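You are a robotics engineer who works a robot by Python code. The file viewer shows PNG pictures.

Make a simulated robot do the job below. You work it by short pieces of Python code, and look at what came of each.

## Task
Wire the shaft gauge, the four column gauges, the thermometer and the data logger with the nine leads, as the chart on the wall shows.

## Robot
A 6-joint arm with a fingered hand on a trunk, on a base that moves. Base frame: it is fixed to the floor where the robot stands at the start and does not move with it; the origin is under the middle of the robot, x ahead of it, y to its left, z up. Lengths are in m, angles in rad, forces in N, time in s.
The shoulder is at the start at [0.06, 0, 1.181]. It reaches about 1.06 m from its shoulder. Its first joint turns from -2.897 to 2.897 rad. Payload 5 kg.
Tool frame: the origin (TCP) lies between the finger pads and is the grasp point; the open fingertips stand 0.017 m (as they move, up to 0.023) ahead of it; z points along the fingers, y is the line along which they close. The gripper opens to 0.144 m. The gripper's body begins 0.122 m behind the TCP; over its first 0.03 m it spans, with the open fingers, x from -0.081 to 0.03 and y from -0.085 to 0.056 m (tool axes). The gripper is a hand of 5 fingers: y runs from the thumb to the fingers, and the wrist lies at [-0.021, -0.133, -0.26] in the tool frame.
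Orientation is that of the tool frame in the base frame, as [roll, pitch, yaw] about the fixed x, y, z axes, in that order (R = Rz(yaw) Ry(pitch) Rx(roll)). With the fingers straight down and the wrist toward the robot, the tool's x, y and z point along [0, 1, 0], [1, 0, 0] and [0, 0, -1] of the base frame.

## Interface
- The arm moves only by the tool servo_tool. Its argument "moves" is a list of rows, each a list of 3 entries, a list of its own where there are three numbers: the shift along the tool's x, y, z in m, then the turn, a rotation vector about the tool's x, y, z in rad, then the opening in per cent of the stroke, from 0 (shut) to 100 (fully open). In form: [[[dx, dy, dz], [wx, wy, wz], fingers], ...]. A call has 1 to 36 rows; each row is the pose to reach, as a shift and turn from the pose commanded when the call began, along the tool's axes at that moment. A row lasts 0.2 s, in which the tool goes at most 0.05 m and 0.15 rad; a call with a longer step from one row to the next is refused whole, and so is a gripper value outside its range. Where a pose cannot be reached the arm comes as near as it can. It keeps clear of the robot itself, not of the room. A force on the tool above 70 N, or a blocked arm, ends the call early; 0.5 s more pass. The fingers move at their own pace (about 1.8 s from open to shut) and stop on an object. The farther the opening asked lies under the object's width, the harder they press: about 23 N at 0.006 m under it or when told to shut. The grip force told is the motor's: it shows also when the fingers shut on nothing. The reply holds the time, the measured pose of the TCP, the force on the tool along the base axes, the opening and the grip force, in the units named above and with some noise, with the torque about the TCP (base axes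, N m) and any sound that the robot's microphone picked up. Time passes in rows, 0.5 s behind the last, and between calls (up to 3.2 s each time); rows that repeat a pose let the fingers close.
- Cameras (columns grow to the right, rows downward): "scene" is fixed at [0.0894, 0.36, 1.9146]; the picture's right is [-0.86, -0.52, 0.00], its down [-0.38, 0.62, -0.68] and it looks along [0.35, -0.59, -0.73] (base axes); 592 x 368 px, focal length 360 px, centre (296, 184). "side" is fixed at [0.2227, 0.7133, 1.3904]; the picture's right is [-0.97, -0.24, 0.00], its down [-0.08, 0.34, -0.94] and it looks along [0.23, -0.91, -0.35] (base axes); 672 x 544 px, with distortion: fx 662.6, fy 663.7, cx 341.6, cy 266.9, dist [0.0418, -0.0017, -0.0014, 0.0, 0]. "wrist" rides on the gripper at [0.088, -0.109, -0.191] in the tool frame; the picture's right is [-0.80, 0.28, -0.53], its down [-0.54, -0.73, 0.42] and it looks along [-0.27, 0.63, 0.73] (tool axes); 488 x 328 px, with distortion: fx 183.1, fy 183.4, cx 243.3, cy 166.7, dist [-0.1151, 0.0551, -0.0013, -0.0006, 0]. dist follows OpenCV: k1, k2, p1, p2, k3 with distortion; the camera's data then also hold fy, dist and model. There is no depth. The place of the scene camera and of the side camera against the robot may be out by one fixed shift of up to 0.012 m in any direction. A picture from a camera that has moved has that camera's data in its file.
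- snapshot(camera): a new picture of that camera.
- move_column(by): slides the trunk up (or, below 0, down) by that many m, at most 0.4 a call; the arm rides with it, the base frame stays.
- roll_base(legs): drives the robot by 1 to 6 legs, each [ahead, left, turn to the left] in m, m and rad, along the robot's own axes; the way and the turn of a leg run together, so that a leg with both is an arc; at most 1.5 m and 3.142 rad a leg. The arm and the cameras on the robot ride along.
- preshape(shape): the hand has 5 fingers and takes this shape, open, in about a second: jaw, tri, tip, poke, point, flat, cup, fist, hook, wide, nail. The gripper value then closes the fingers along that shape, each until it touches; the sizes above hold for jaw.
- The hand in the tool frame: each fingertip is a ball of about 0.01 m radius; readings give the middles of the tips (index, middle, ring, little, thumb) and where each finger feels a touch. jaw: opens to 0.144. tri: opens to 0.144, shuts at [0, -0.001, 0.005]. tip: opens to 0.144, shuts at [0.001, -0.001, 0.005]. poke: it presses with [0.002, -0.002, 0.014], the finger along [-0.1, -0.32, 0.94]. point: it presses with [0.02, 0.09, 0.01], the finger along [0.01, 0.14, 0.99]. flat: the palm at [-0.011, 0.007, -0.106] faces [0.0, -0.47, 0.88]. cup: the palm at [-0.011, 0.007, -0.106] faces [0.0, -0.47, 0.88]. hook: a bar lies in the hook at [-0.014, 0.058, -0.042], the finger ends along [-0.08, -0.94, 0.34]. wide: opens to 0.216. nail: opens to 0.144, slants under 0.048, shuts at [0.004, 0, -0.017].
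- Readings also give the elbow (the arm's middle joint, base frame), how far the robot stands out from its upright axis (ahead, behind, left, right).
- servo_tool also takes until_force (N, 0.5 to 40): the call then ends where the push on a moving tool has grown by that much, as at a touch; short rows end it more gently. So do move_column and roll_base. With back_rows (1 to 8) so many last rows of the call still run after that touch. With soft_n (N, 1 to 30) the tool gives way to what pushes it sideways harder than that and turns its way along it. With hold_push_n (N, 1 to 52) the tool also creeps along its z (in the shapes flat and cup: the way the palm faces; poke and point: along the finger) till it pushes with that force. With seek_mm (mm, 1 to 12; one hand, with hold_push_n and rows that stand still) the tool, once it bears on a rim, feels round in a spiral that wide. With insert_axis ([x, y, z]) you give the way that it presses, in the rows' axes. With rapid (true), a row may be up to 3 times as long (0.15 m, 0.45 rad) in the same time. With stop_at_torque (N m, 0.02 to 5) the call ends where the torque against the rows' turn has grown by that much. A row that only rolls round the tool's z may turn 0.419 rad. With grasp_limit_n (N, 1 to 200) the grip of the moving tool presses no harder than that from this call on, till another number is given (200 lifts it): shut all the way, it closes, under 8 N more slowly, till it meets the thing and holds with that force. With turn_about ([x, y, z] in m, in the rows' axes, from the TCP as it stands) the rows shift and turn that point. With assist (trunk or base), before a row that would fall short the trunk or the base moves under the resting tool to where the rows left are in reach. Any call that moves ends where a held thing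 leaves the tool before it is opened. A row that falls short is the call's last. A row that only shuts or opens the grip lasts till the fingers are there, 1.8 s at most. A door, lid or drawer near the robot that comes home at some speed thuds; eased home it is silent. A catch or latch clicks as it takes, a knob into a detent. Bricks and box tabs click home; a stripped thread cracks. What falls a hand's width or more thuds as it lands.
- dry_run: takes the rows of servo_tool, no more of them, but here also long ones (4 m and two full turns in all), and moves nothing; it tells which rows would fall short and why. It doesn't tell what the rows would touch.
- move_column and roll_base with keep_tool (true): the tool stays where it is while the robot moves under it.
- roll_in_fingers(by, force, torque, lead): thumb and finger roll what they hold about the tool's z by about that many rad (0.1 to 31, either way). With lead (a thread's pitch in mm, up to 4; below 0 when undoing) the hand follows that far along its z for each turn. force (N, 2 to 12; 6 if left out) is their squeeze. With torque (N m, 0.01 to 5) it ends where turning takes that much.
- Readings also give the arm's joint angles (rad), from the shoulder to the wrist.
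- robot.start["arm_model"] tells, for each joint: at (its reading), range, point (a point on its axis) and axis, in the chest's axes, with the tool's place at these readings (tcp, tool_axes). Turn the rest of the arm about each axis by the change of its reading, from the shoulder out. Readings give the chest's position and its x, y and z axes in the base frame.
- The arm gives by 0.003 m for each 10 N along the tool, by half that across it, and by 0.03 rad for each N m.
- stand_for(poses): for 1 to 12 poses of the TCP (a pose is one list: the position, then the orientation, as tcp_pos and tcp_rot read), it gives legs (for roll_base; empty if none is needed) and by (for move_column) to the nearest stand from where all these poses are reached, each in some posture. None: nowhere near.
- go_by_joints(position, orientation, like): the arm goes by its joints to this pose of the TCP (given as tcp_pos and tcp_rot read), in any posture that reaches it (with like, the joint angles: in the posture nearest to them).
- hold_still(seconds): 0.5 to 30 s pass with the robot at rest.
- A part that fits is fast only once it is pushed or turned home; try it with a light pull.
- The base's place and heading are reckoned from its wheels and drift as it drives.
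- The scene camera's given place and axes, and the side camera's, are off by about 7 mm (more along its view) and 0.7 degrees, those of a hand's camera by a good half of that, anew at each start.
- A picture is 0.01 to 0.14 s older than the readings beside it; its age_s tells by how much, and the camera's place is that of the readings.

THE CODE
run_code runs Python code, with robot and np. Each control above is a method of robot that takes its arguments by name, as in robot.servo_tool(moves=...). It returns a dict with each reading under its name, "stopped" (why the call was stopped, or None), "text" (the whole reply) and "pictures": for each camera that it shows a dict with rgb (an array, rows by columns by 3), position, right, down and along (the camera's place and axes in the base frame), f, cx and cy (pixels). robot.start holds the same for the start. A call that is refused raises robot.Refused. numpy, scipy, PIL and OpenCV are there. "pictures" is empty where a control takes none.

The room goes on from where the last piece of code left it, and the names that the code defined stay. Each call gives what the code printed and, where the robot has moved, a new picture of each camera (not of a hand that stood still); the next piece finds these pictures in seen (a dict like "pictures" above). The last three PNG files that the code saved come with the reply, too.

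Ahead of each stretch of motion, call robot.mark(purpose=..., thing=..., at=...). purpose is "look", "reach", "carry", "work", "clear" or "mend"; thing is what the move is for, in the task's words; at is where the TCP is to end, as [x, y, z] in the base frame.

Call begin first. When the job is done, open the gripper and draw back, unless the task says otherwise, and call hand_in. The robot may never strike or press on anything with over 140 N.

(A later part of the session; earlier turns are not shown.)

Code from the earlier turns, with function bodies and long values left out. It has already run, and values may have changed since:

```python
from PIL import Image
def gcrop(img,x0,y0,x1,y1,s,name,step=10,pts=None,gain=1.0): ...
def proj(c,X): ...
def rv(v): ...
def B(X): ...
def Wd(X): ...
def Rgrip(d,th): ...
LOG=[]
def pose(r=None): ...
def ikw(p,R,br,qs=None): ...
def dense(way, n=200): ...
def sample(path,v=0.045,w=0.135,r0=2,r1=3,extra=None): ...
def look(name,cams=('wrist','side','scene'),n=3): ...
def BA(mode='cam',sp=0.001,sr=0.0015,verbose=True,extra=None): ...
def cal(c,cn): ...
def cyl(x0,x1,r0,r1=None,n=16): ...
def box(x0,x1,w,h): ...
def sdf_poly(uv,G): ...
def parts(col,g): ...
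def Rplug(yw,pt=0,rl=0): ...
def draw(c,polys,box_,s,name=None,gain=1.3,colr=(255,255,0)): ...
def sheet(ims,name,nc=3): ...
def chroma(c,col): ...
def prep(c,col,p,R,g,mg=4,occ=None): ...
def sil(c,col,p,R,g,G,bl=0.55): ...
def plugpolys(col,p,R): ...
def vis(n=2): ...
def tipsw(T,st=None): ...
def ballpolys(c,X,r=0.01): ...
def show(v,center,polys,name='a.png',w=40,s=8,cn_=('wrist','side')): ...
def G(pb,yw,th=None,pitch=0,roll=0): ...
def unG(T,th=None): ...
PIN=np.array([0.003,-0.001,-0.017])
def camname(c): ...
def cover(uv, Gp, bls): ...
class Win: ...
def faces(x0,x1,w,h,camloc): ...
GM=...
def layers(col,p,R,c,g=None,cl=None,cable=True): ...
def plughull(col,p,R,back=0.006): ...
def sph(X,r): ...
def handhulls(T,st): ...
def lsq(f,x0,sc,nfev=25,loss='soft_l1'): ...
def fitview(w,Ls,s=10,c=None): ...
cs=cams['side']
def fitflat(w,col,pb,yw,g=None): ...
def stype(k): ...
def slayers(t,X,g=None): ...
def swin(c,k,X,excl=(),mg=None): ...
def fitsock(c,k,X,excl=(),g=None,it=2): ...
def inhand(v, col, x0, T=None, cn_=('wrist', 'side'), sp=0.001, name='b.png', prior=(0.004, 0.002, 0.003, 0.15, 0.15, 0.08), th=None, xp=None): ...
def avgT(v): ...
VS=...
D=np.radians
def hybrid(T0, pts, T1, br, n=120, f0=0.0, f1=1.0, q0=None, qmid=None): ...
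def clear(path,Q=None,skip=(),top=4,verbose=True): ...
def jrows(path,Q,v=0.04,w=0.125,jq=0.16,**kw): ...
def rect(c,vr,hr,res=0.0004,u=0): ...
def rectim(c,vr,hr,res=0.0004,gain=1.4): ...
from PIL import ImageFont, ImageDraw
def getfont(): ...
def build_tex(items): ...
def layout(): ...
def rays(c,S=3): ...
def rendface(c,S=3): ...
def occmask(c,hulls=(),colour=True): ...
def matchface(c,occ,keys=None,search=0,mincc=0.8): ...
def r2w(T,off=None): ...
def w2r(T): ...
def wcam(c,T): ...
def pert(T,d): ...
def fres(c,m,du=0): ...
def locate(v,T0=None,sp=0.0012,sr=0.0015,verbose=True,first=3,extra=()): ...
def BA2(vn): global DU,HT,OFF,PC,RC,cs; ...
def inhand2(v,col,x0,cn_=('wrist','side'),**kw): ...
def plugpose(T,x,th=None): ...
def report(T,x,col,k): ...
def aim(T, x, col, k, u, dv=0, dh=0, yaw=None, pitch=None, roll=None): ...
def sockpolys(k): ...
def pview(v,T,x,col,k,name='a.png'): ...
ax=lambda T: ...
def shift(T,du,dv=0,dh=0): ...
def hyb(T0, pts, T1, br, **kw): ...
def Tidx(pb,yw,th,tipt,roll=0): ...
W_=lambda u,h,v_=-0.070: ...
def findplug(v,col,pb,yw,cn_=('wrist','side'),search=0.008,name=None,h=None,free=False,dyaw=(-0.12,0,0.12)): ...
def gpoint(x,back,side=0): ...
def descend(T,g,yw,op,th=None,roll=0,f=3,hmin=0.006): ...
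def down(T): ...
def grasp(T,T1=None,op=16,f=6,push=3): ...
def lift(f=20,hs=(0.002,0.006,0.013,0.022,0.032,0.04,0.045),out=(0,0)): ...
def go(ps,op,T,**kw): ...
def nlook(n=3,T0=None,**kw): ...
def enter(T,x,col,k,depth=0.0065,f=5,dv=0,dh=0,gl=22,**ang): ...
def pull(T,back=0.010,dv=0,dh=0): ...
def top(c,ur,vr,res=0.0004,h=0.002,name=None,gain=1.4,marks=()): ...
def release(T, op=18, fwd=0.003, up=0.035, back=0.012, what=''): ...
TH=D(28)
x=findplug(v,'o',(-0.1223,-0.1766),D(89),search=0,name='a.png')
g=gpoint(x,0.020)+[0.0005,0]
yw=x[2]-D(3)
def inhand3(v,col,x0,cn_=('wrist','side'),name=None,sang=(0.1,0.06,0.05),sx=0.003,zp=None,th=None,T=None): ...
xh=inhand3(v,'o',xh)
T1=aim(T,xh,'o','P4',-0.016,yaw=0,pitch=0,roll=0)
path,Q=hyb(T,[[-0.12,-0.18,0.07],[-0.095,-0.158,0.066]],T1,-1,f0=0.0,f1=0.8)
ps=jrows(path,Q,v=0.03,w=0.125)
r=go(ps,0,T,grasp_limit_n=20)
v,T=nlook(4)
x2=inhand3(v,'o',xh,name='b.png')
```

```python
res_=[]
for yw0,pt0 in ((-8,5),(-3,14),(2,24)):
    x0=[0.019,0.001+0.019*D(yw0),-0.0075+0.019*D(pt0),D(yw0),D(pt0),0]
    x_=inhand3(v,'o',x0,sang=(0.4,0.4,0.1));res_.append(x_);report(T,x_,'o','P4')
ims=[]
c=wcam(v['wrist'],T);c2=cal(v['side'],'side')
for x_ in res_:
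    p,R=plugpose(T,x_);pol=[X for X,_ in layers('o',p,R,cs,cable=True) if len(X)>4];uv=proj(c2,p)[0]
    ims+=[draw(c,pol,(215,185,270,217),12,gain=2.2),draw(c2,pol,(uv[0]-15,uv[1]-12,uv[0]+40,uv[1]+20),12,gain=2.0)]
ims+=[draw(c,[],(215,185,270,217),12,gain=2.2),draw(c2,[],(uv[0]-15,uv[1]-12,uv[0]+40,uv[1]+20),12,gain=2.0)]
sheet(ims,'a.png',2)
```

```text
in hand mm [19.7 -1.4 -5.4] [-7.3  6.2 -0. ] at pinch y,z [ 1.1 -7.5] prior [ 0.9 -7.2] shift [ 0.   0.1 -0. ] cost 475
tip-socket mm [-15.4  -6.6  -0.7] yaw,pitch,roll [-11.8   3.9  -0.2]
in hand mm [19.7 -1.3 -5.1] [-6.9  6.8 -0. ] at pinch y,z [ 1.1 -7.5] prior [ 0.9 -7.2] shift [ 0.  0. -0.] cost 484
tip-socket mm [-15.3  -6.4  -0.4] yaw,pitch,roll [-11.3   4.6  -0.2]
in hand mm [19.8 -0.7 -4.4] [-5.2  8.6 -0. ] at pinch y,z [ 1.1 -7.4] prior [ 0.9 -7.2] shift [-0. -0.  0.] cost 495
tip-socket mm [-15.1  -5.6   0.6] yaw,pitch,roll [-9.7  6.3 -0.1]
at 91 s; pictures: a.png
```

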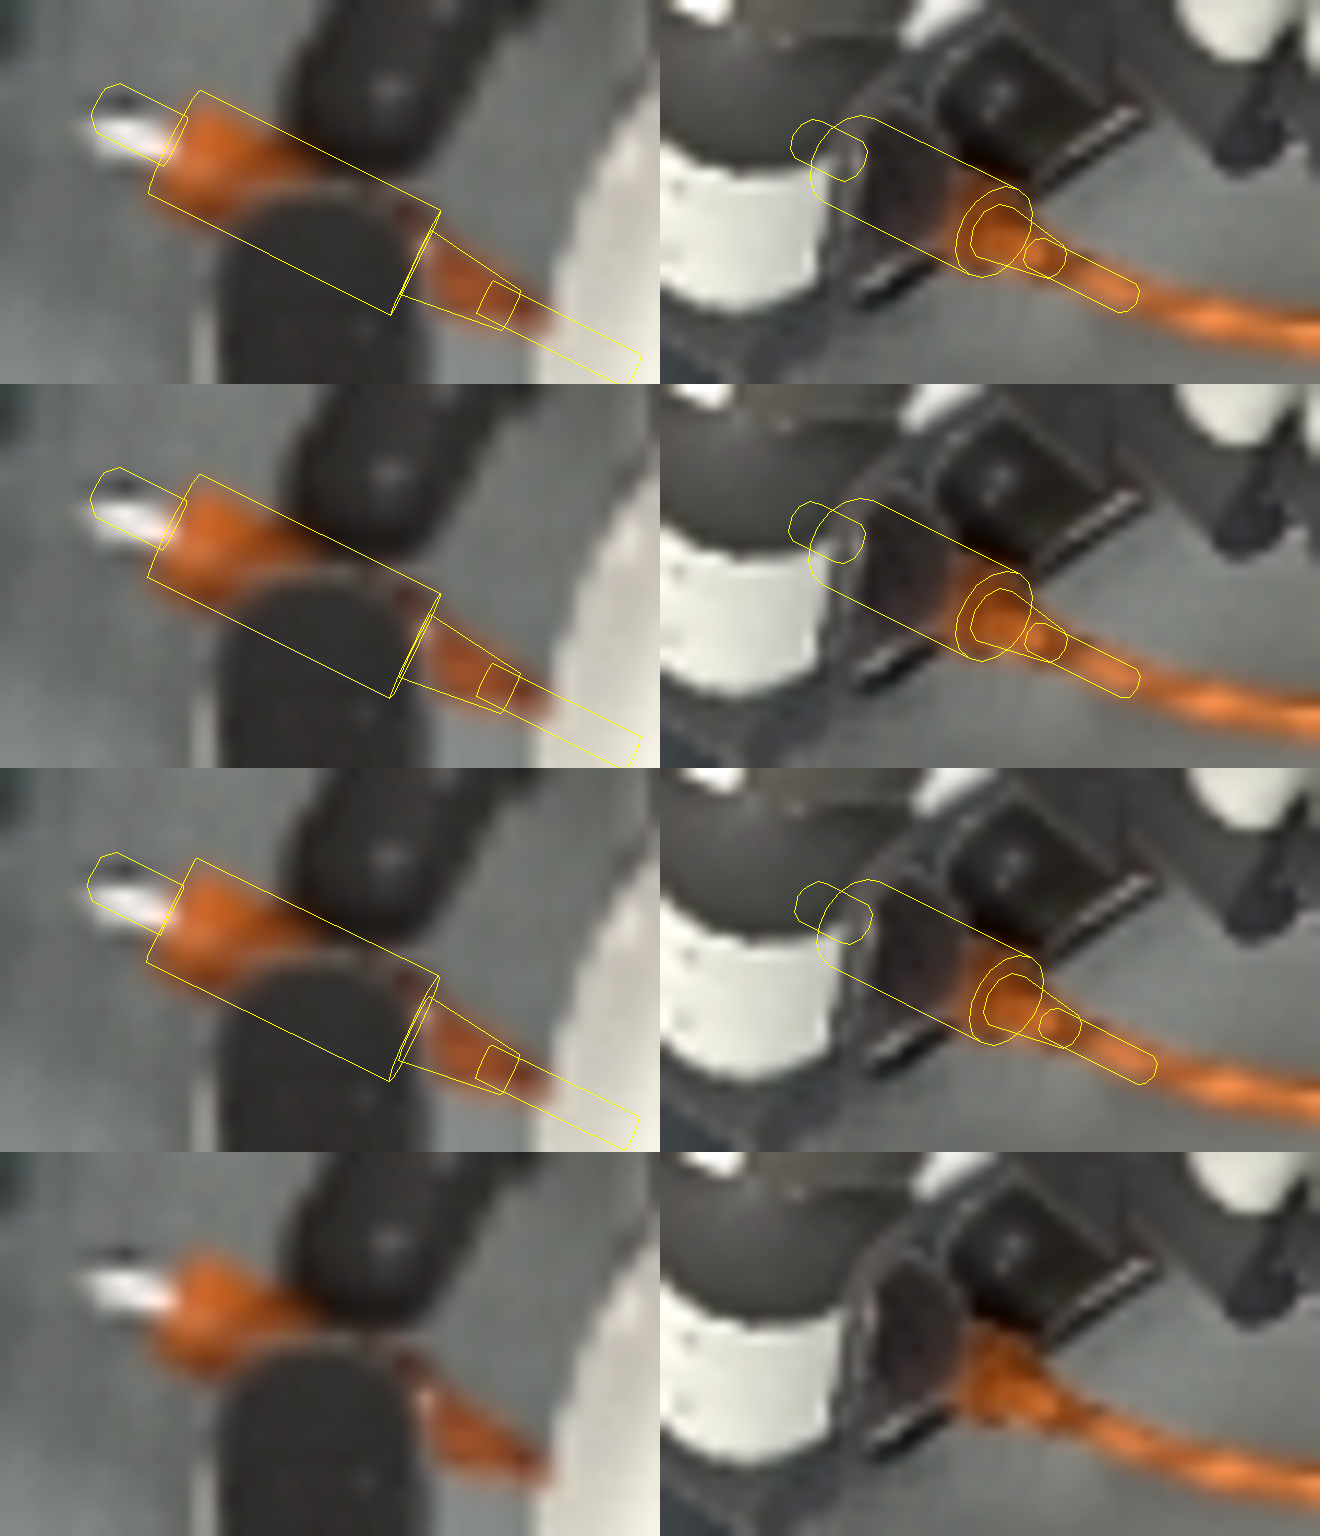

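```python
import inspect
print(x2)
print(unG(T))
print(GM)
```

```text
[ 0.0197 -0.0017 -0.006  -0.1412  0.0828  0.    ]
(array([-0.0435, -0.1518,  0.0488]), array([-4.5114, -2.2673,  0.0642]))
{'b': array([0.0278, 0.0155, 0.0104, 0.0118, 0.0123, 0.009 ]), 'o': array([0.0281, 0.0121, 0.0121, 0.0091, 0.0057, 0.0057]), 'w': array([0.032 , 0.012 , 0.012 , 0.014 , 0.0045, 0.0045])}
at 91 s; pictures: none, as the robot has not moved
```

```python
v=look('p4b',n=12);T=locate(v)
print(unG(T)); print(v['st']['fingertips'],v['st']['opening'],v['st']['finger_force'])
pview(v,T,x2,'o','P4','a.png')
Image.fromarray(v['side']['rgb']).resize((1344,1088),Image.BICUBIC).save('b.png')
Image.fromarray(np.clip(v['wrist']['f32']*1.4,0,255).astype(np.uint8)).resize((1464,984),Image.BICUBIC).save('c.png')
```

```text
locate n 11 shift(b) mm [-0.4 -0.4  0. ] rot mrad [ 4.7  0.1 -2.7] sg [0.1 0.2 0.6 2.4 1.5 0.9] cost 14.0
(array([-0.0435, -0.1518,  0.0491]), array([-4.478 , -2.3043,  0.2238]))
[[0.0052, 0.0101, -0.0151], [-0.0121, -0.0023, -0.0841], [-0.0362, -0.006, -0.0927], [-0.0528, -0.007, -0.1003], [0.0045, -0.015, -0.017]] 0.0021 9.0
at 91 s; pictures: a.png, b.png, c.png
```

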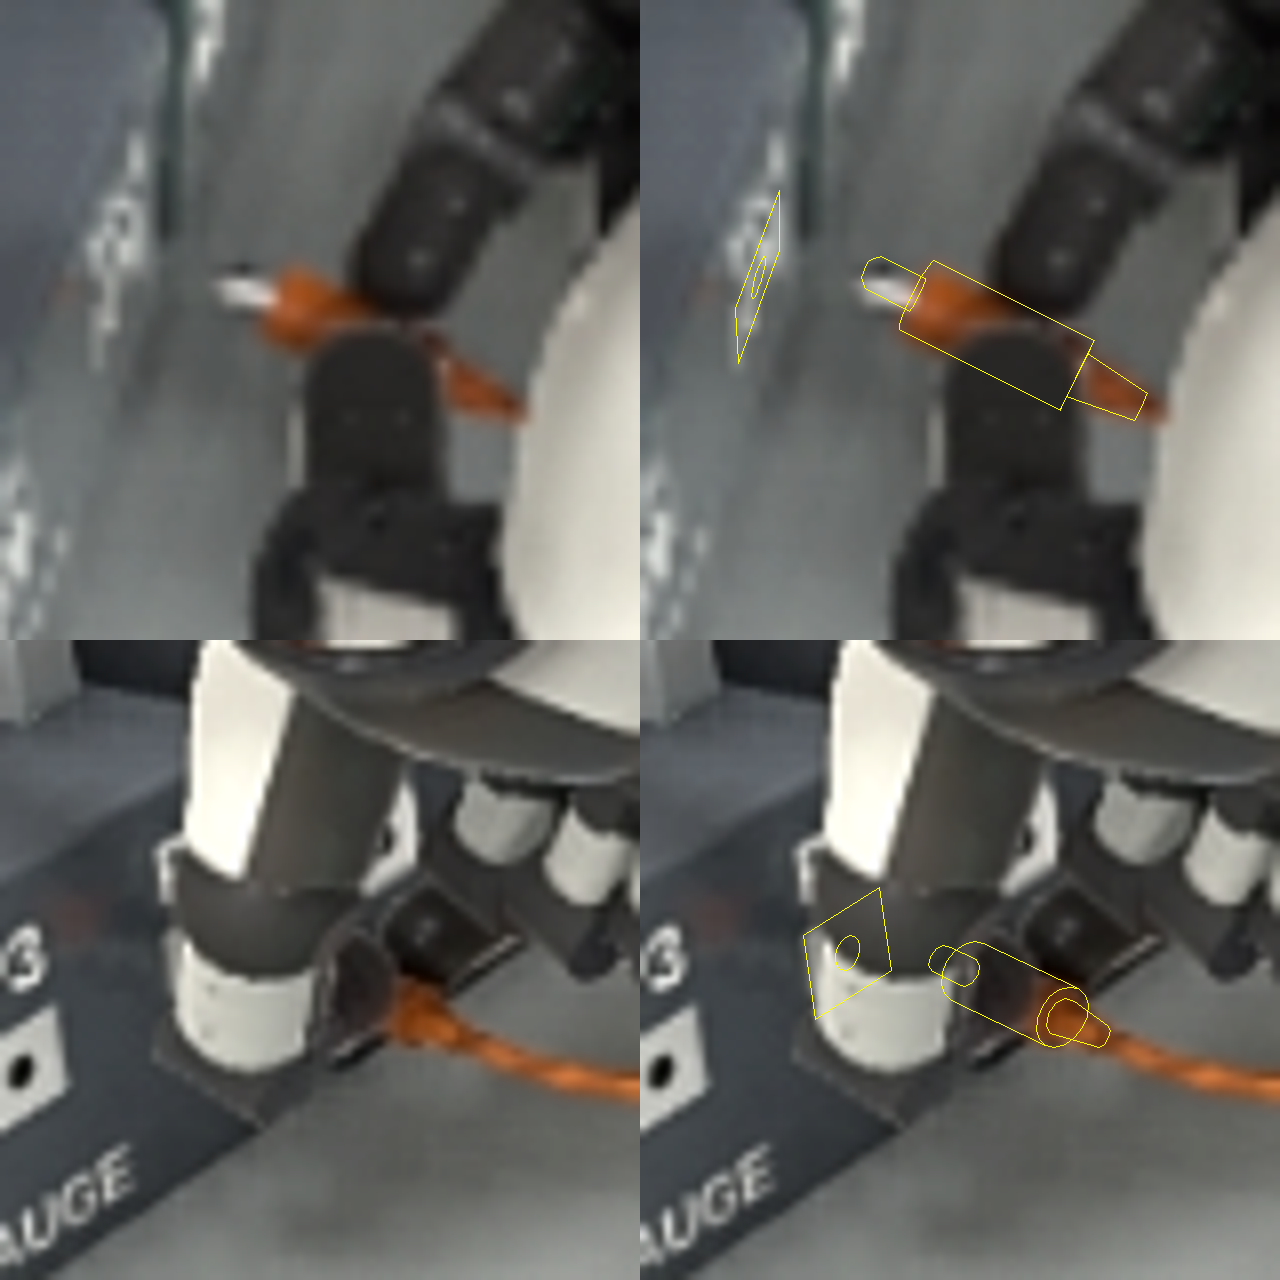

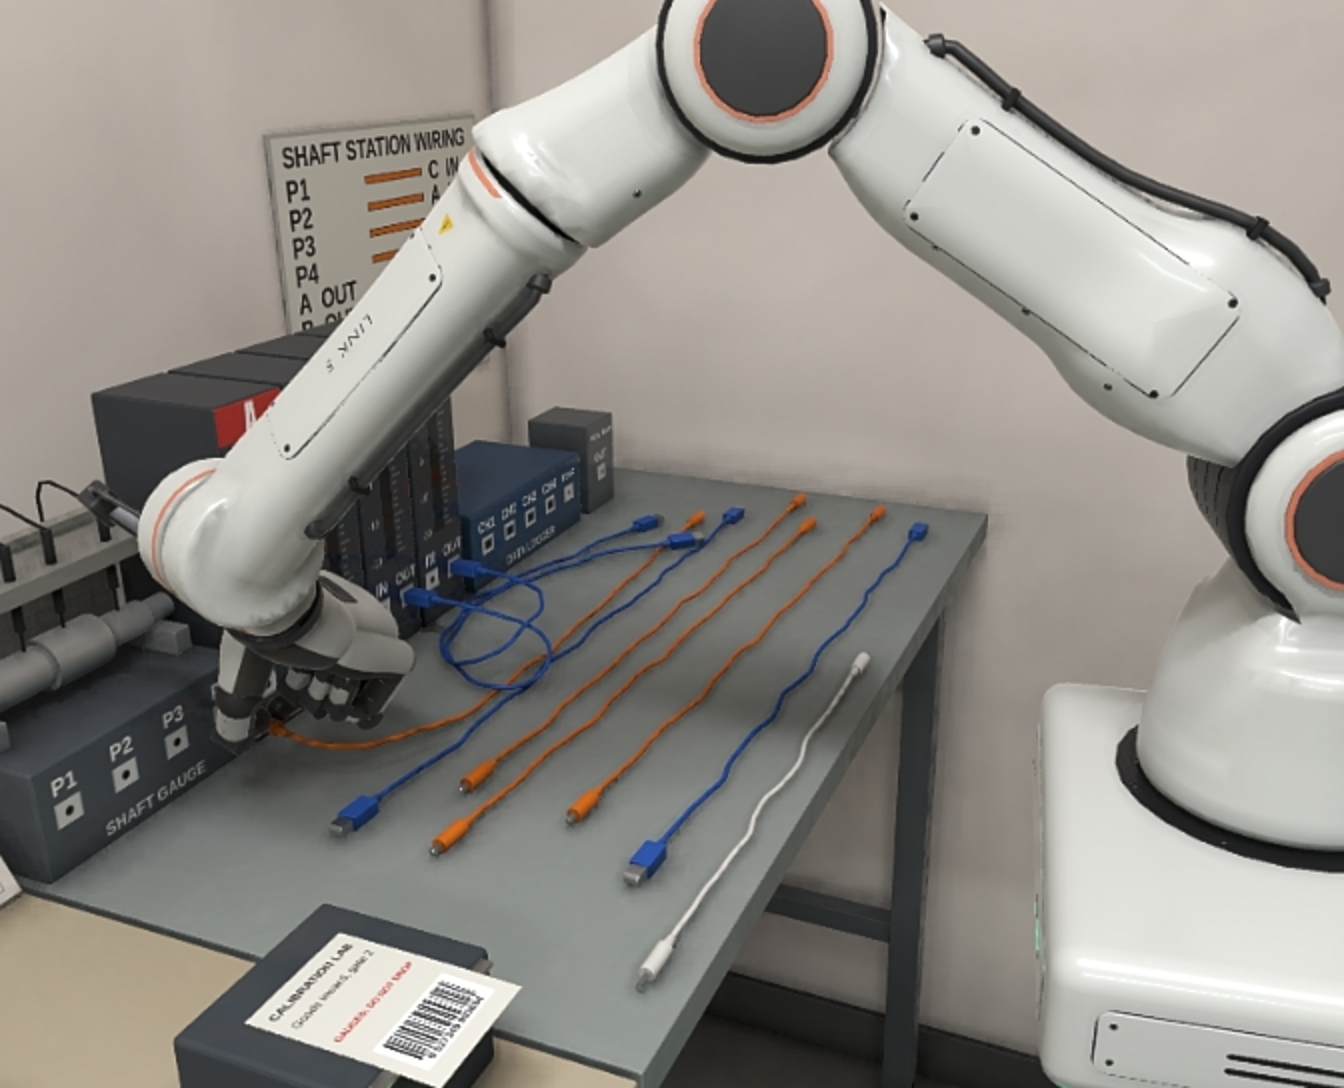

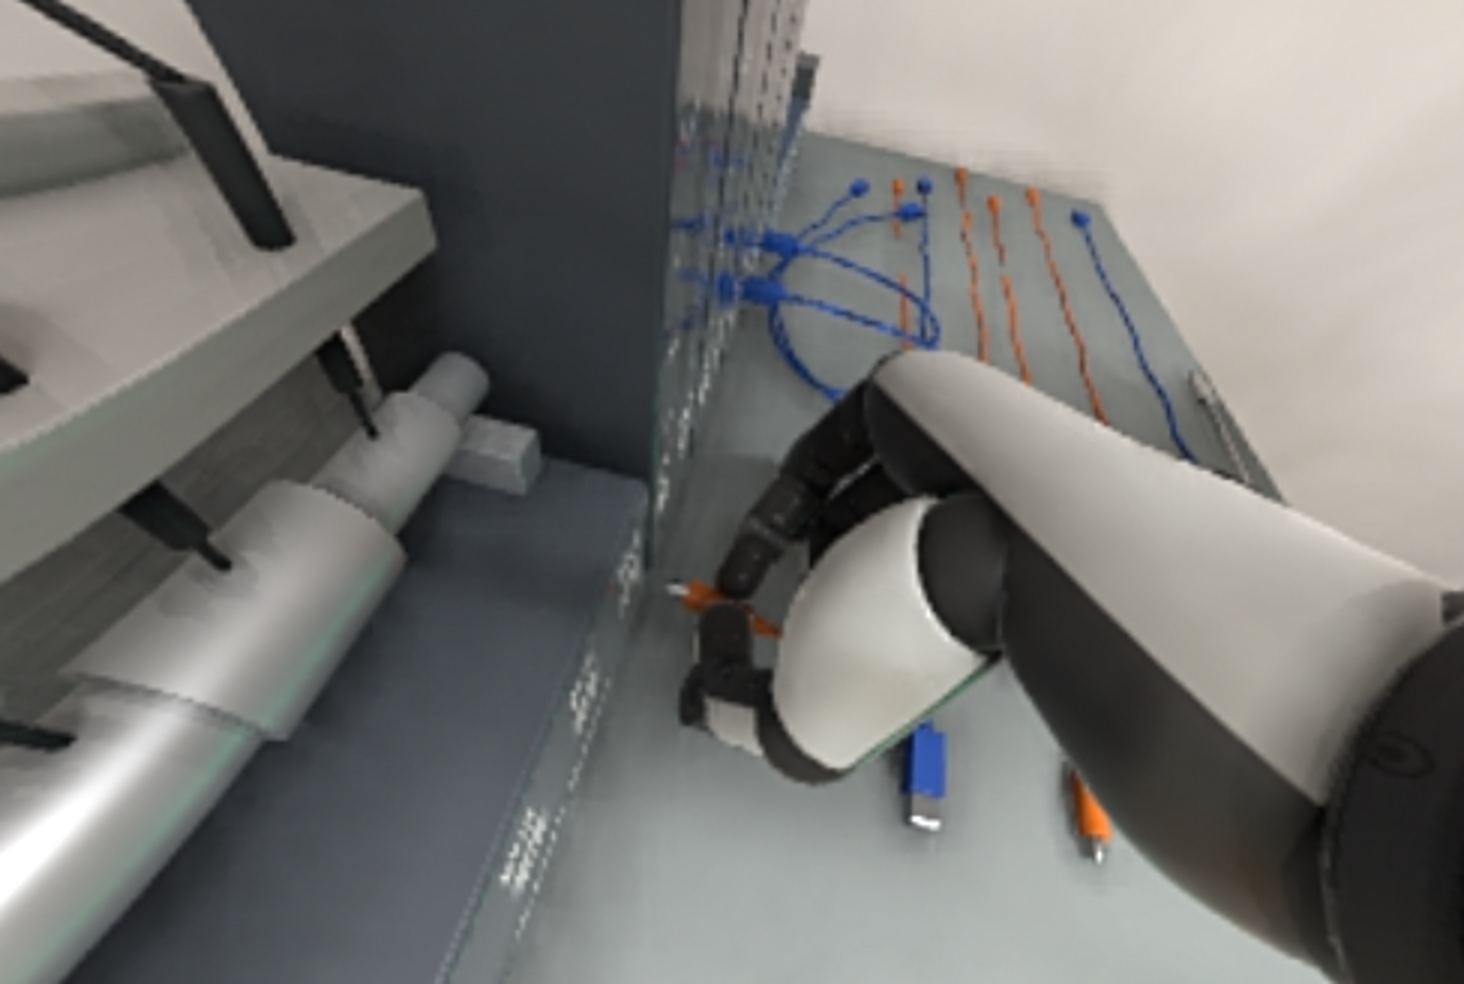

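```python
res_=[]
for pt in (-6,2,10,18,26):
    yw=-8+0.52*(pt-4.7)+4
    x0=np.array([0.0197,0.0003+0.0197*D(yw),-0.0075+0.0197*D(pt),D(yw),D(pt),0])
    x_=inhand3(v,'o',x0,sang=(0.2,0.01,0.05),sx=0.004,name='p%d.png'%(pt+6));report(T,x_,'o','P4');res_.append(x_)
sheet([Image.open('p%d.png'%(pt+6)) for pt in (-6,2,10,18,26)],'a.png',2)
```

```text
in hand mm [ 18.9  -4.1 -10.5] [-15.1  -5.9   0. ] at pinch y,z [ 0.9 -8.6] prior [ 0.9 -7.2] shift [ 0.   0.3 -0.5] cost 441
tip-socket mm [-17.  -10.3  -7.5] yaw,pitch,roll [-19.6  -8.1  -0.4]
in hand mm [19.4 -2.4 -7.2] [-10.1   2.1   0. ] at pinch y,z [ 1.1 -7.9] prior [ 0.9 -7.2] shift [ 0.1  0.1 -0.2] cost 453
tip-socket mm [-15.9  -7.9  -2.9] yaw,pitch,roll [-14.6  -0.2  -0.2]
in hand mm [19.8 -0.6 -4. ] [-4.8 10.  -0. ] at pinch y,z [ 1.1 -7.4] prior [ 0.9 -7.2] shift [-0. -0. -0.] cost 457
tip-socket mm [-15.1  -5.3   1.5] yaw,pitch,roll [-9.3  7.6  0. ]
in hand mm [16.5  1.7 -1.9] [ 1.9 18.   0. ] at pinch y,z [ 1.2 -7. ] prior [ 0.9 -7.2] shift [-0.  -0.3  0.4] cost 428
tip-socket mm [-18.3  -1.7   5. ] yaw,pitch,roll [-2.7 15.7  0.3]
in hand mm [15.7  3.1  0.5] [ 7.6 26.   0. ] at pinch y,z [ 1.  -6.6] prior [ 0.9 -7.2] shift [-0.2 -0.5  0.7] cost 437
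tip-socket mm [-19.4   0.5   8.6] yaw,pitch,roll [ 2.9 23.7  0.6]
at 91 s; pictures: p16.png, p24.png, p32.png
```

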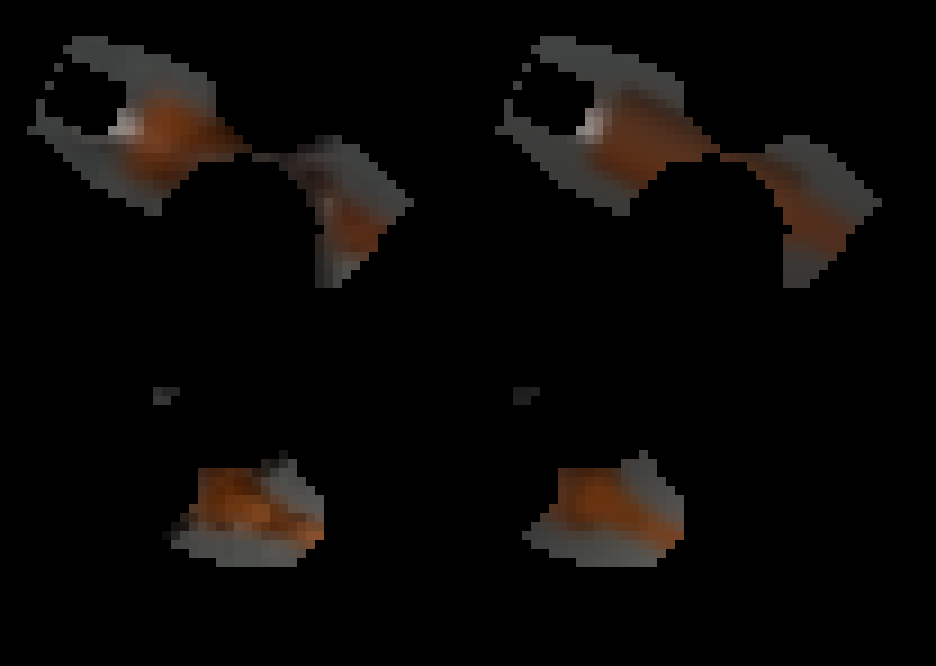

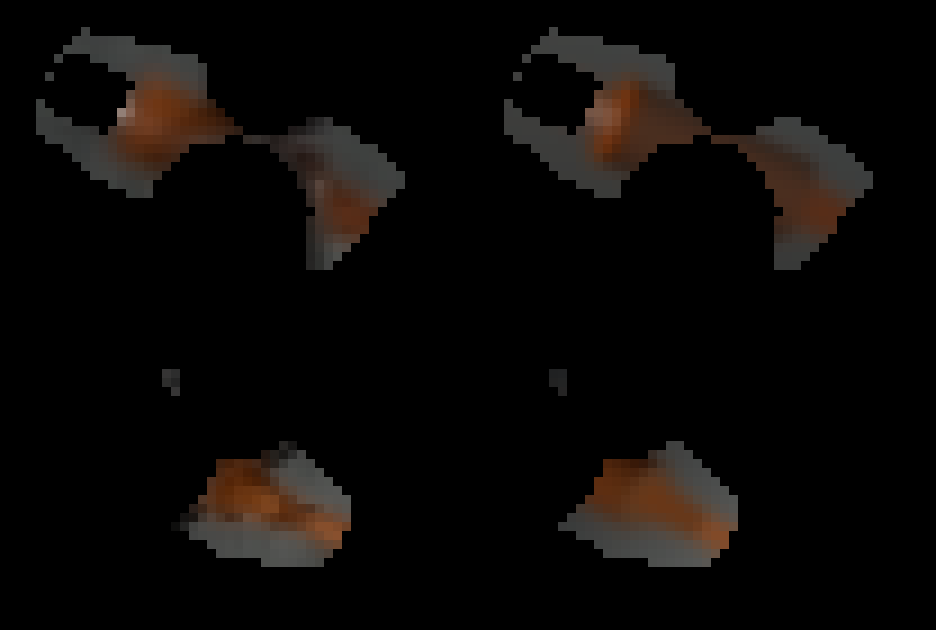

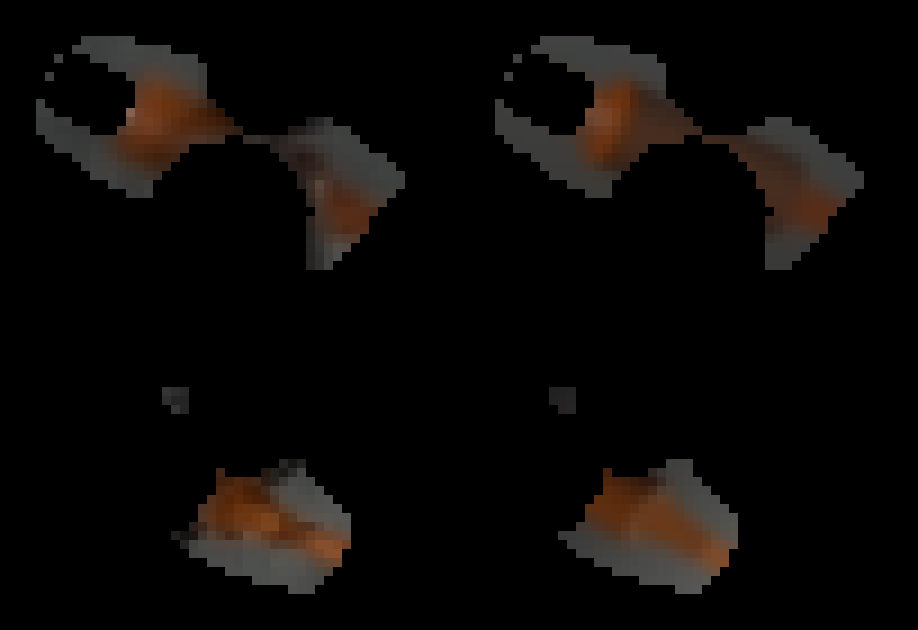

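```python
def chroma(c,box_,s,g=12):
    x0,y0,x1,y1=[int(a) for a in box_];a=c['f32'][y0:y1,x0:x1];q=a[...,0]-a[...,2];q=q-np.median(q)
    im=np.clip(q*g+60,0,255).astype(np.uint8);return Image.fromarray(im).resize(((x1-x0)*s,(y1-y0)*s),Image.BICUBIC).convert('RGB')
def mir(X):
    b=np.array([B(p) for p in np.atleast_2d(X)]);b[:,0]*=-1;return Wd(b)
ims=[]
cols_=[(255,0,0),(255,160,0),(0,255,0),(0,200,255),(255,0,255)]
for cn in ('side','wrist','scene'):
    c=cal(v[cn],cn) if cn!='wrist' else wcam(v['wrist'],T);c['f32']=v[cn]['f32']
    p,R=plugpose(T,res_[2]);uv=proj(c,Wd([0,B(p)[1],B(p)[2]]))[0];bx=[int(uv[0]-32),int(uv[1]-24),int(uv[0]+48),int(uv[1]+32)]
    for im in (chroma(c,bx,9,8),draw(c,[],bx,9,gain=2)):
        d=ImageDraw.Draw(im)
        for x_,cl in zip(res_,cols_):
            p,R=plugpose(T,x_);X=np.array([p+R[:,0]*a for a in (0.009,0,-0.028,-0.039)])
            for Y in (X,mir(X[:3])):
                q=(proj(c,Y)-bx[:2]+0.5)*9;d.line([tuple(a) for a in q],fill=cl)
                for a in q: d.ellipse([a[0]-2,a[1]-2,a[0]+2,a[1]+2],fill=cl)
        ims.append(im)
sheet(ims,'a.png',2)
```

```text
at 91 s; pictures: a.png
```

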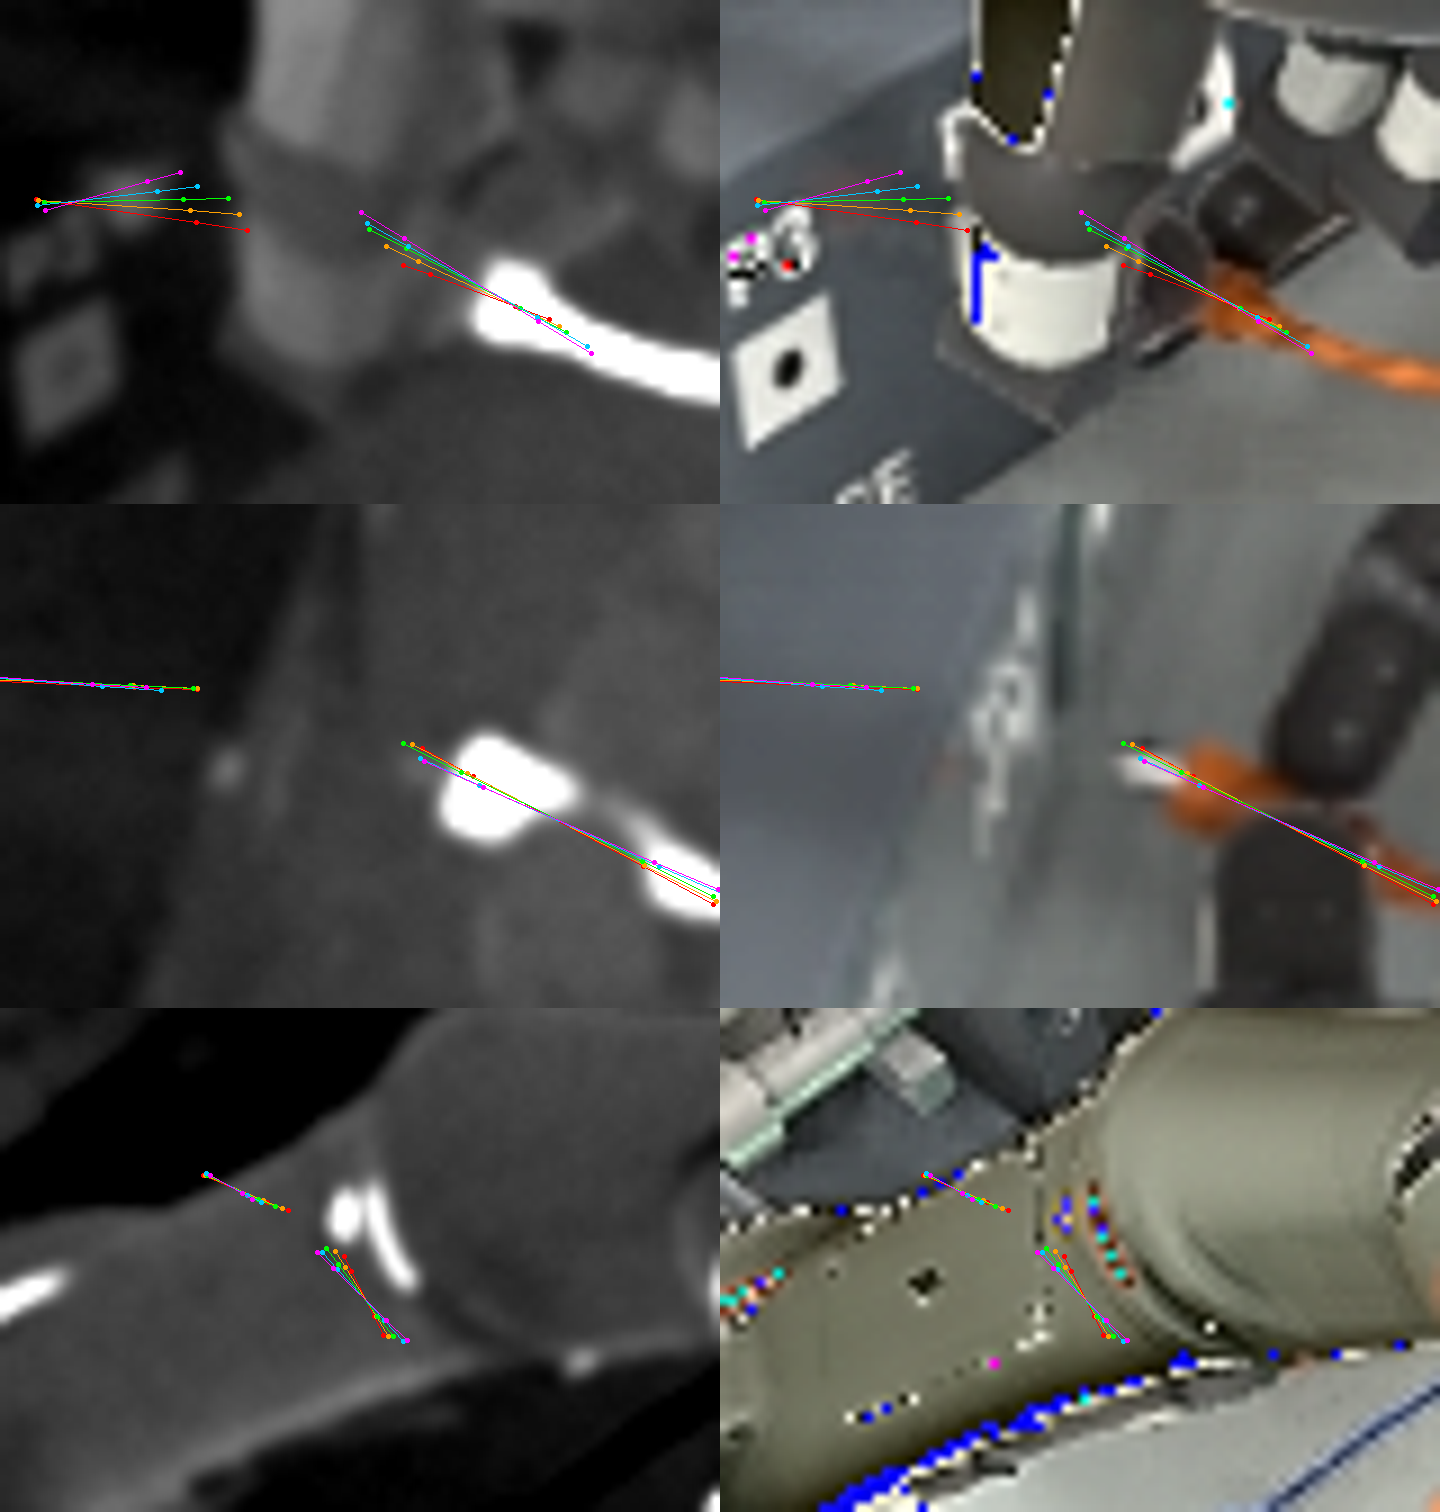

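```python
x=res_[3].copy()
T1=aim(T,x,'o','P4',-0.005,0.0,0,yaw=0.5,pitch=1)
Tend=aim(T,x,'o','P4',0.011,0.0,0,yaw=0.5,pitch=1)
print(unG(T1));clear([T1,Tend],top=8)
print(ikw(*w2r(Tend),-1))
robot.mark(purpose='carry',thing='orange lead plug to P4',at=[float(a) for a in Tend[0]])
ps=sample(dense([T,T1]),v=0.006,w=0.06,r0=1,r1=2)
r=go(ps,0,T,grasp_limit_n=20)
v,T=nlook(8);print(unG(T))
x=inhand3(v,'o',x,sang=(0.1,0.05,0.05),name='b.png');report(T,x,'o','P4');pview(v,T,x,'o','P4')
```

```text
(array([-0.0294, -0.1514,  0.0505]), array([ -1.3895, -16.9596,  -0.2548]))
clear [(('ip', 'gauge'), 0.001, 1), (('thumb', 'gauge'), 0.002, 1), (('dip', 'cols'), 0.002, 1), (('idx', 'gauge'), 0.004, 1), (('pip', 'cols'), 0.004, 1), (('idx', 'cols'), 0.008, 1), (('mcp', 'cols'), 0.01, 1), (('dip', 'gauge'), 0.012, 1)]
[-0.0581  0.9695  0.      1.2073  2.7342 -1.3032 -0.4851]
t 92.6 stop None B [-0.0308 -0.1543  0.0318] F(b) [ 1.5111 -0.5628 -1.7   ] T [-0.0181 -0.0131  0.    ] op 0.0022 ff 9.1 q [-0.066  0.93   1.285  2.709 -1.276 -0.463]
   > touch: [[0.0009, 0.0029, -0.0094], -, -, -, [-0.0004, -0.0067, -0.0079]]
   > joints allow a turn about the tool's z of: [0.175, -1.222]
locate n 0 shift(b) mm [0. 0. 0.] rot mrad [0. 0. 0.] sg [1.2 1.2 1.2 1.5 1.5 1.5] cost 0.0
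(array([-0.0292, -0.1517,  0.0504]), array([ -1.0733, -16.9382,  -0.443 ]))
in hand mm [19.2  0.8 -3.8] [-1.  11.4  0. ] at pinch y,z [ 1.2 -7.6] prior [ 0.8 -7.3] shift [-0.  -0.1  0.1] cost 443
tip-socket mm [-2.8 -1.6 -3.7] yaw,pitch,roll [-2.  -5.5 -0.7]
at 93 s; pictures: scene, wrist, side, b.png, a.png
```

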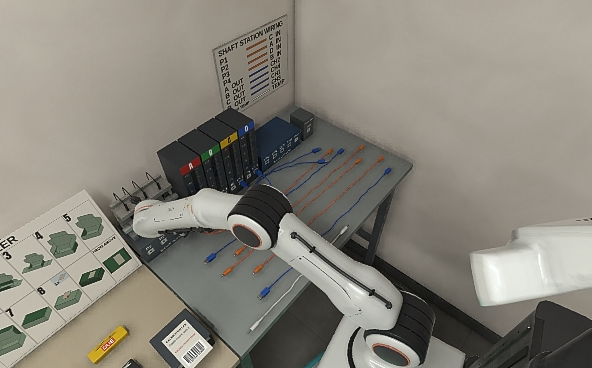

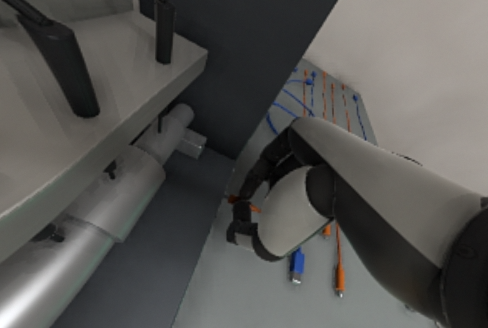

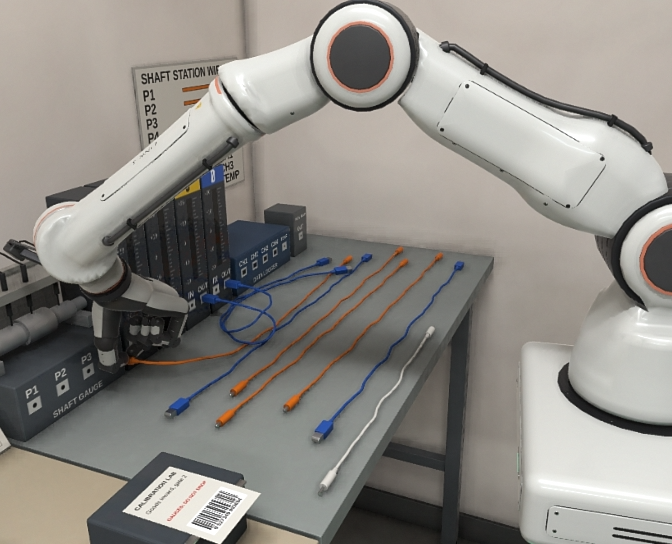

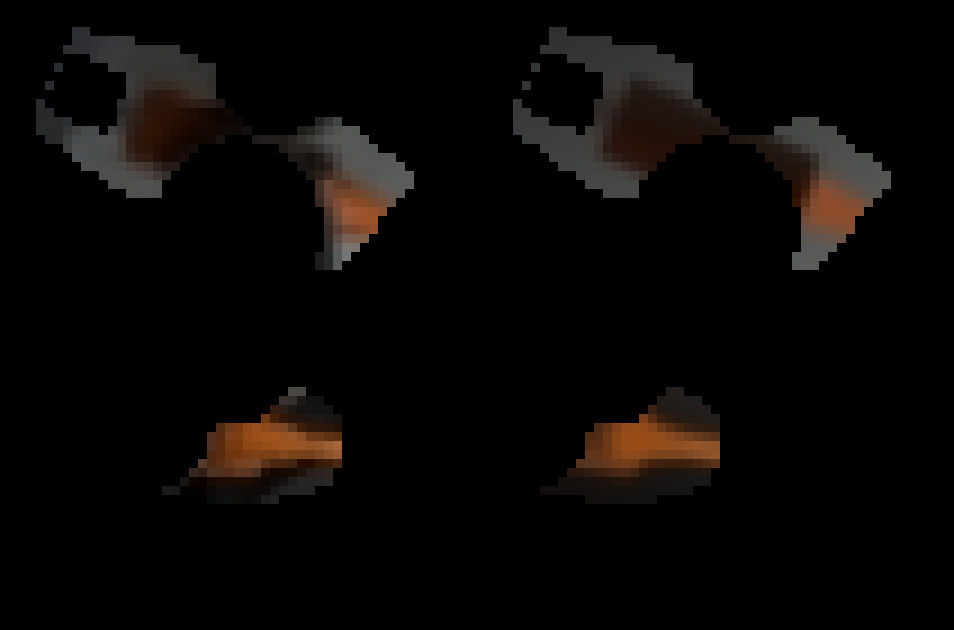

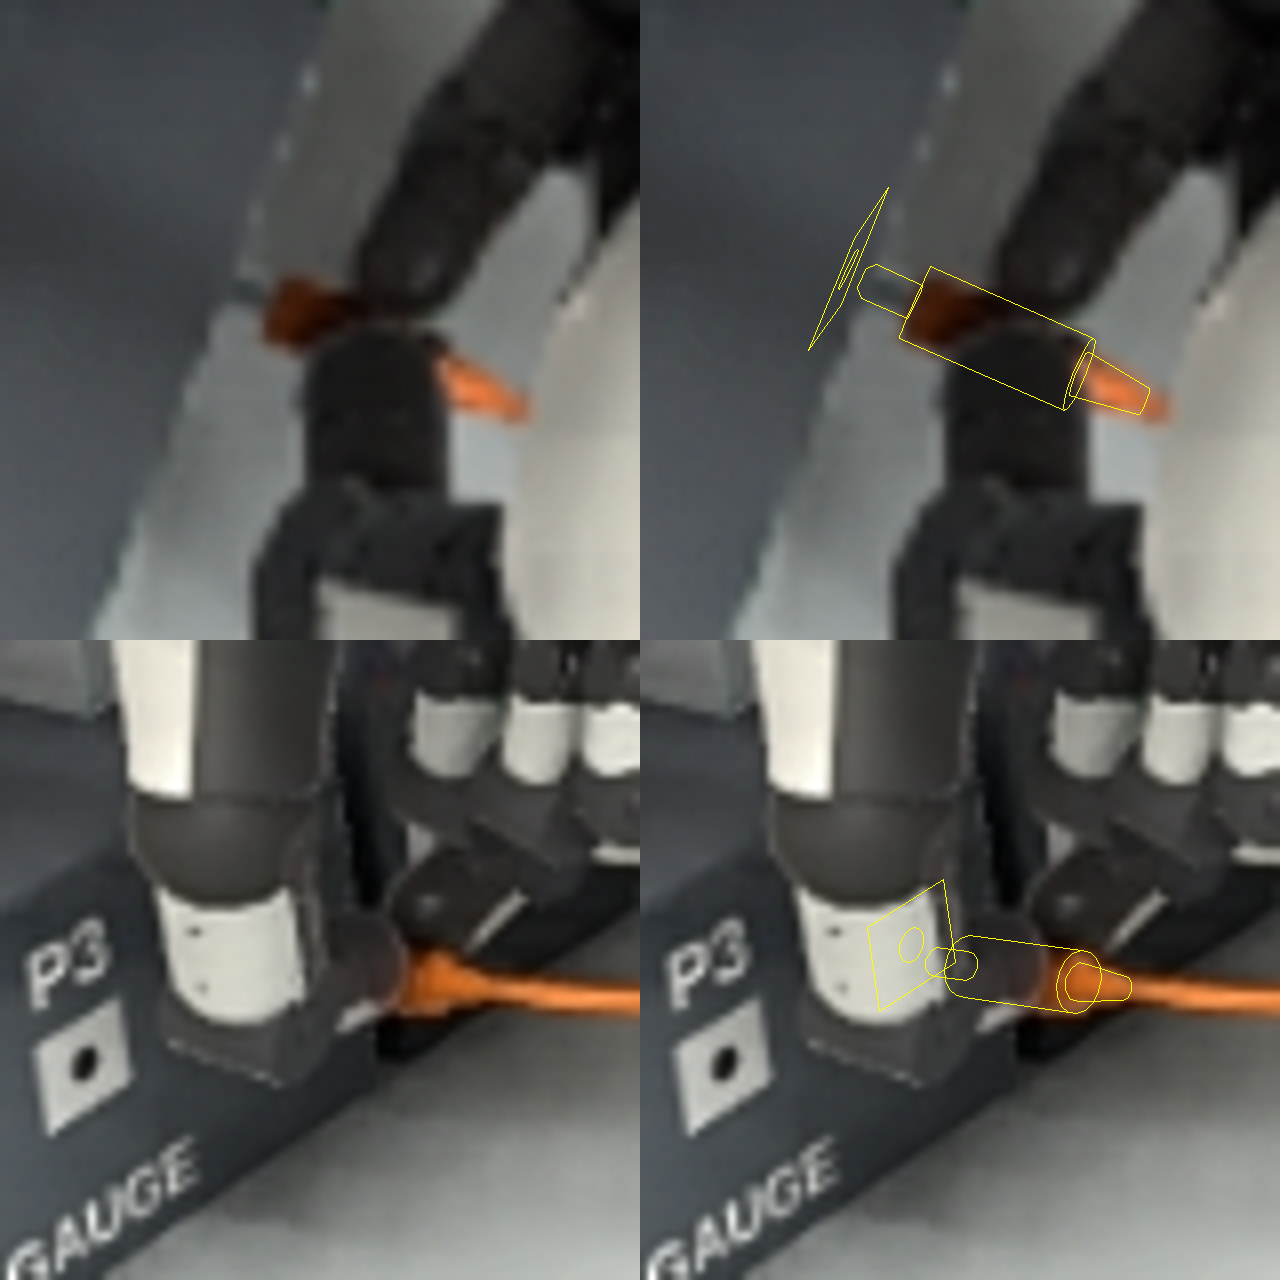

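```python
print(v['wrist']['r'].keys()); print(v['wrist']['r'].get('text'))
print(type(LOG),len(LOG)); 
for r in LOG[-8:]:
    r=r if isinstance(r,dict) else r[-1]
    print(r.get('time'),r.get('touch'),r['fingertips'][0],r['fingertips'][4],r['force'],r['torque'])
print(LOG[-1]['text'])
```

```text
dict_keys(['stopped', 'text', 'taken'])
taken
<class 'list'> 44
74.7 [[0.0036, 0.0074, -0.0125], None, None, None, [0.003, -0.0085, -0.0153]] [0.0042, 0.0157, -0.0159] [0.0045, -0.0168, -0.0182] [6.2, -2.5, -1.4] [0.01, 0.07, 0.09]
76.4 None [0.003, 0.0228, -0.0148] [0.0031, -0.0235, -0.0176] [-0.3, -0.4, -0.1] [0.03, 0.04, 0.02]
80.7 None [0.0044, 0.0213, -0.0162] [0.0026, -0.0219, -0.0182] [0.3, 1.3, -1.9] [0.01, 0.02, 0.02]
83.0 [[-0.0025, 0.0141, -0.0067], None, None, None, None] [0.0044, 0.0213, -0.0162] [0.0031, -0.0208, -0.0187] [-0.7, 0.2, 1.0] [0.0, 0.0, -0.02]
84.9 [[0.0031, 0.004, -0.0122], None, None, None, [0.0026, -0.0065, -0.0132]] [0.0046, 0.0115, -0.016] [0.0025, -0.0158, -0.0183] [-0.4, 0.5, 2.8] [-0.01, 0.03, -0.04]
86.7 [[0.0033, 0.0041, -0.0127], None, None, None, [0.0036, -0.0072, -0.0123]] [0.0052, 0.0101, -0.0151] [0.003, -0.0154, -0.0173] [0.1, 0.3, 0.1] [0.03, 0.0, -0.03]
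90.8 [[0.0019, 0.0037, -0.0086], None, None, None, [0.0002, -0.0069, -0.0073]] [0.0052, 0.0101, -0.0151] [0.0045, -0.015, -0.017] [0.3, -0.1, 0.4] [-0.01, 0.0, 0.05]
92.6 [[0.0009, 0.0029, -0.0094], None, None, None, [-0.0004, -0.0067, -0.0079]] [0.0052, 0.0101, -0.0151] [0.0043, -0.0148, -0.0171] [1.4, -0.8, -1.7] [-0.02, -0.01, 0.0]
time: 92.6
tcp_pos: [0.7642, -0.1022, 0.8938]
tcp_rot: [3.134, -0.193, -0.181]
force: [1.4, -0.8, -1.7]
torque: [-0.02, -0.01, 0.0]
opening: 0.0022
finger_force: 9.1
shape: nail
fingertips: [[0.0052, 0.0101, -0.0151], [-0.0121, -0.0023, -0.0841], [-0.0362, -0.006, -0.0927], [-0.0528, -0.007, -0.1003], [0.0043, -0.0148, -0.0171]]
touch: [[0.0009, 0.0029, -0.0094], -, -, -, [-0.0004, -0.0067, -0.0079]]
joint angles: [-0.066, 0.93, 0.0, 1.285, 2.709, -1.276, -0.463]
elbow: [0.3658, 0.022, 1.3609]
joints allow a turn about the tool's z of: [0.175, -1.222]
trunk travel left (down, up): [-0.59, 0.0]
robot x, y, heading: [-0.0017, -0.0009, 0.003]
stands out: [0.851, 0.319, 0.319, 0.319]
chest position: [0.0034, 0.0003, 1.1807]
chest axes: [[1.0, 0.0, -0.0018], [0.0, 1.0, -0.0004], [0.0018, 0.0004, 1.0]]
at 93 s; pictures: none, as the robot has not moved
```

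```python
x=inhand3(v,'o',np.array([0.0185,0.0012,-0.003,D(0.3),D(14),0]),sang=(0.1,0.01,0.05))
r,Tc=enter(T,x,'o','P4',depth=0.006,f=4,gl=20,yaw=0,pitch=-1.5)
T=r2w(pose());print(unG(T));report(T,x,'o','P4')
v=look('p4c',n=6);v['T']=T=r2w(avgT(v));pview(v,T,x,'o','P4')
```

```text
in hand mm [19.2  1.4 -2.8] [ 0.4 13.8  0. ] at pinch y,z [ 1.2 -7.4] prior [ 0.8 -7.3] shift [-0.  -0.2  0.3] cost 452
tip-socket mm [-2.5 -0.8 -2.4] yaw,pitch,roll [-0.5 -3.2 -0.3]
t 94.5 stop stopped in row 5: the force on the tool changed by as much as was asked; the commanded pose now lies on the row's line, as far along as the tool got B [-0.024  -0.1529  0.0357] F(b) [ 0.7023 -1.8102 -0.2   ] T [ 0.018  -0.0477 -0.02  ] op 0.0022 ff 13.4 q [-0.068  0.925  1.29   2.679 -1.253 -0.45 ]
   > touch: [[-0.0002, 0.0036, -0.0071], -, -, -, [-0.001, -0.0073, -0.0075]]
   > joints allow a turn about the tool's z of: [0.175, -1.222]
   > stopped in row 5: the force on the tool changed by as much as was asked; the commanded pose now lies on the row's line, as far along as the tool got
(array([-0.0244, -0.1506,  0.0537]), array([ -0.5585, -15.3571,  -0.5225]))
tip-socket mm [2.5 0.6 1.7] yaw,pitch,roll [-0.  -1.6 -0.4]
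at 95 s; pictures: scene, wrist, side, a.png
```

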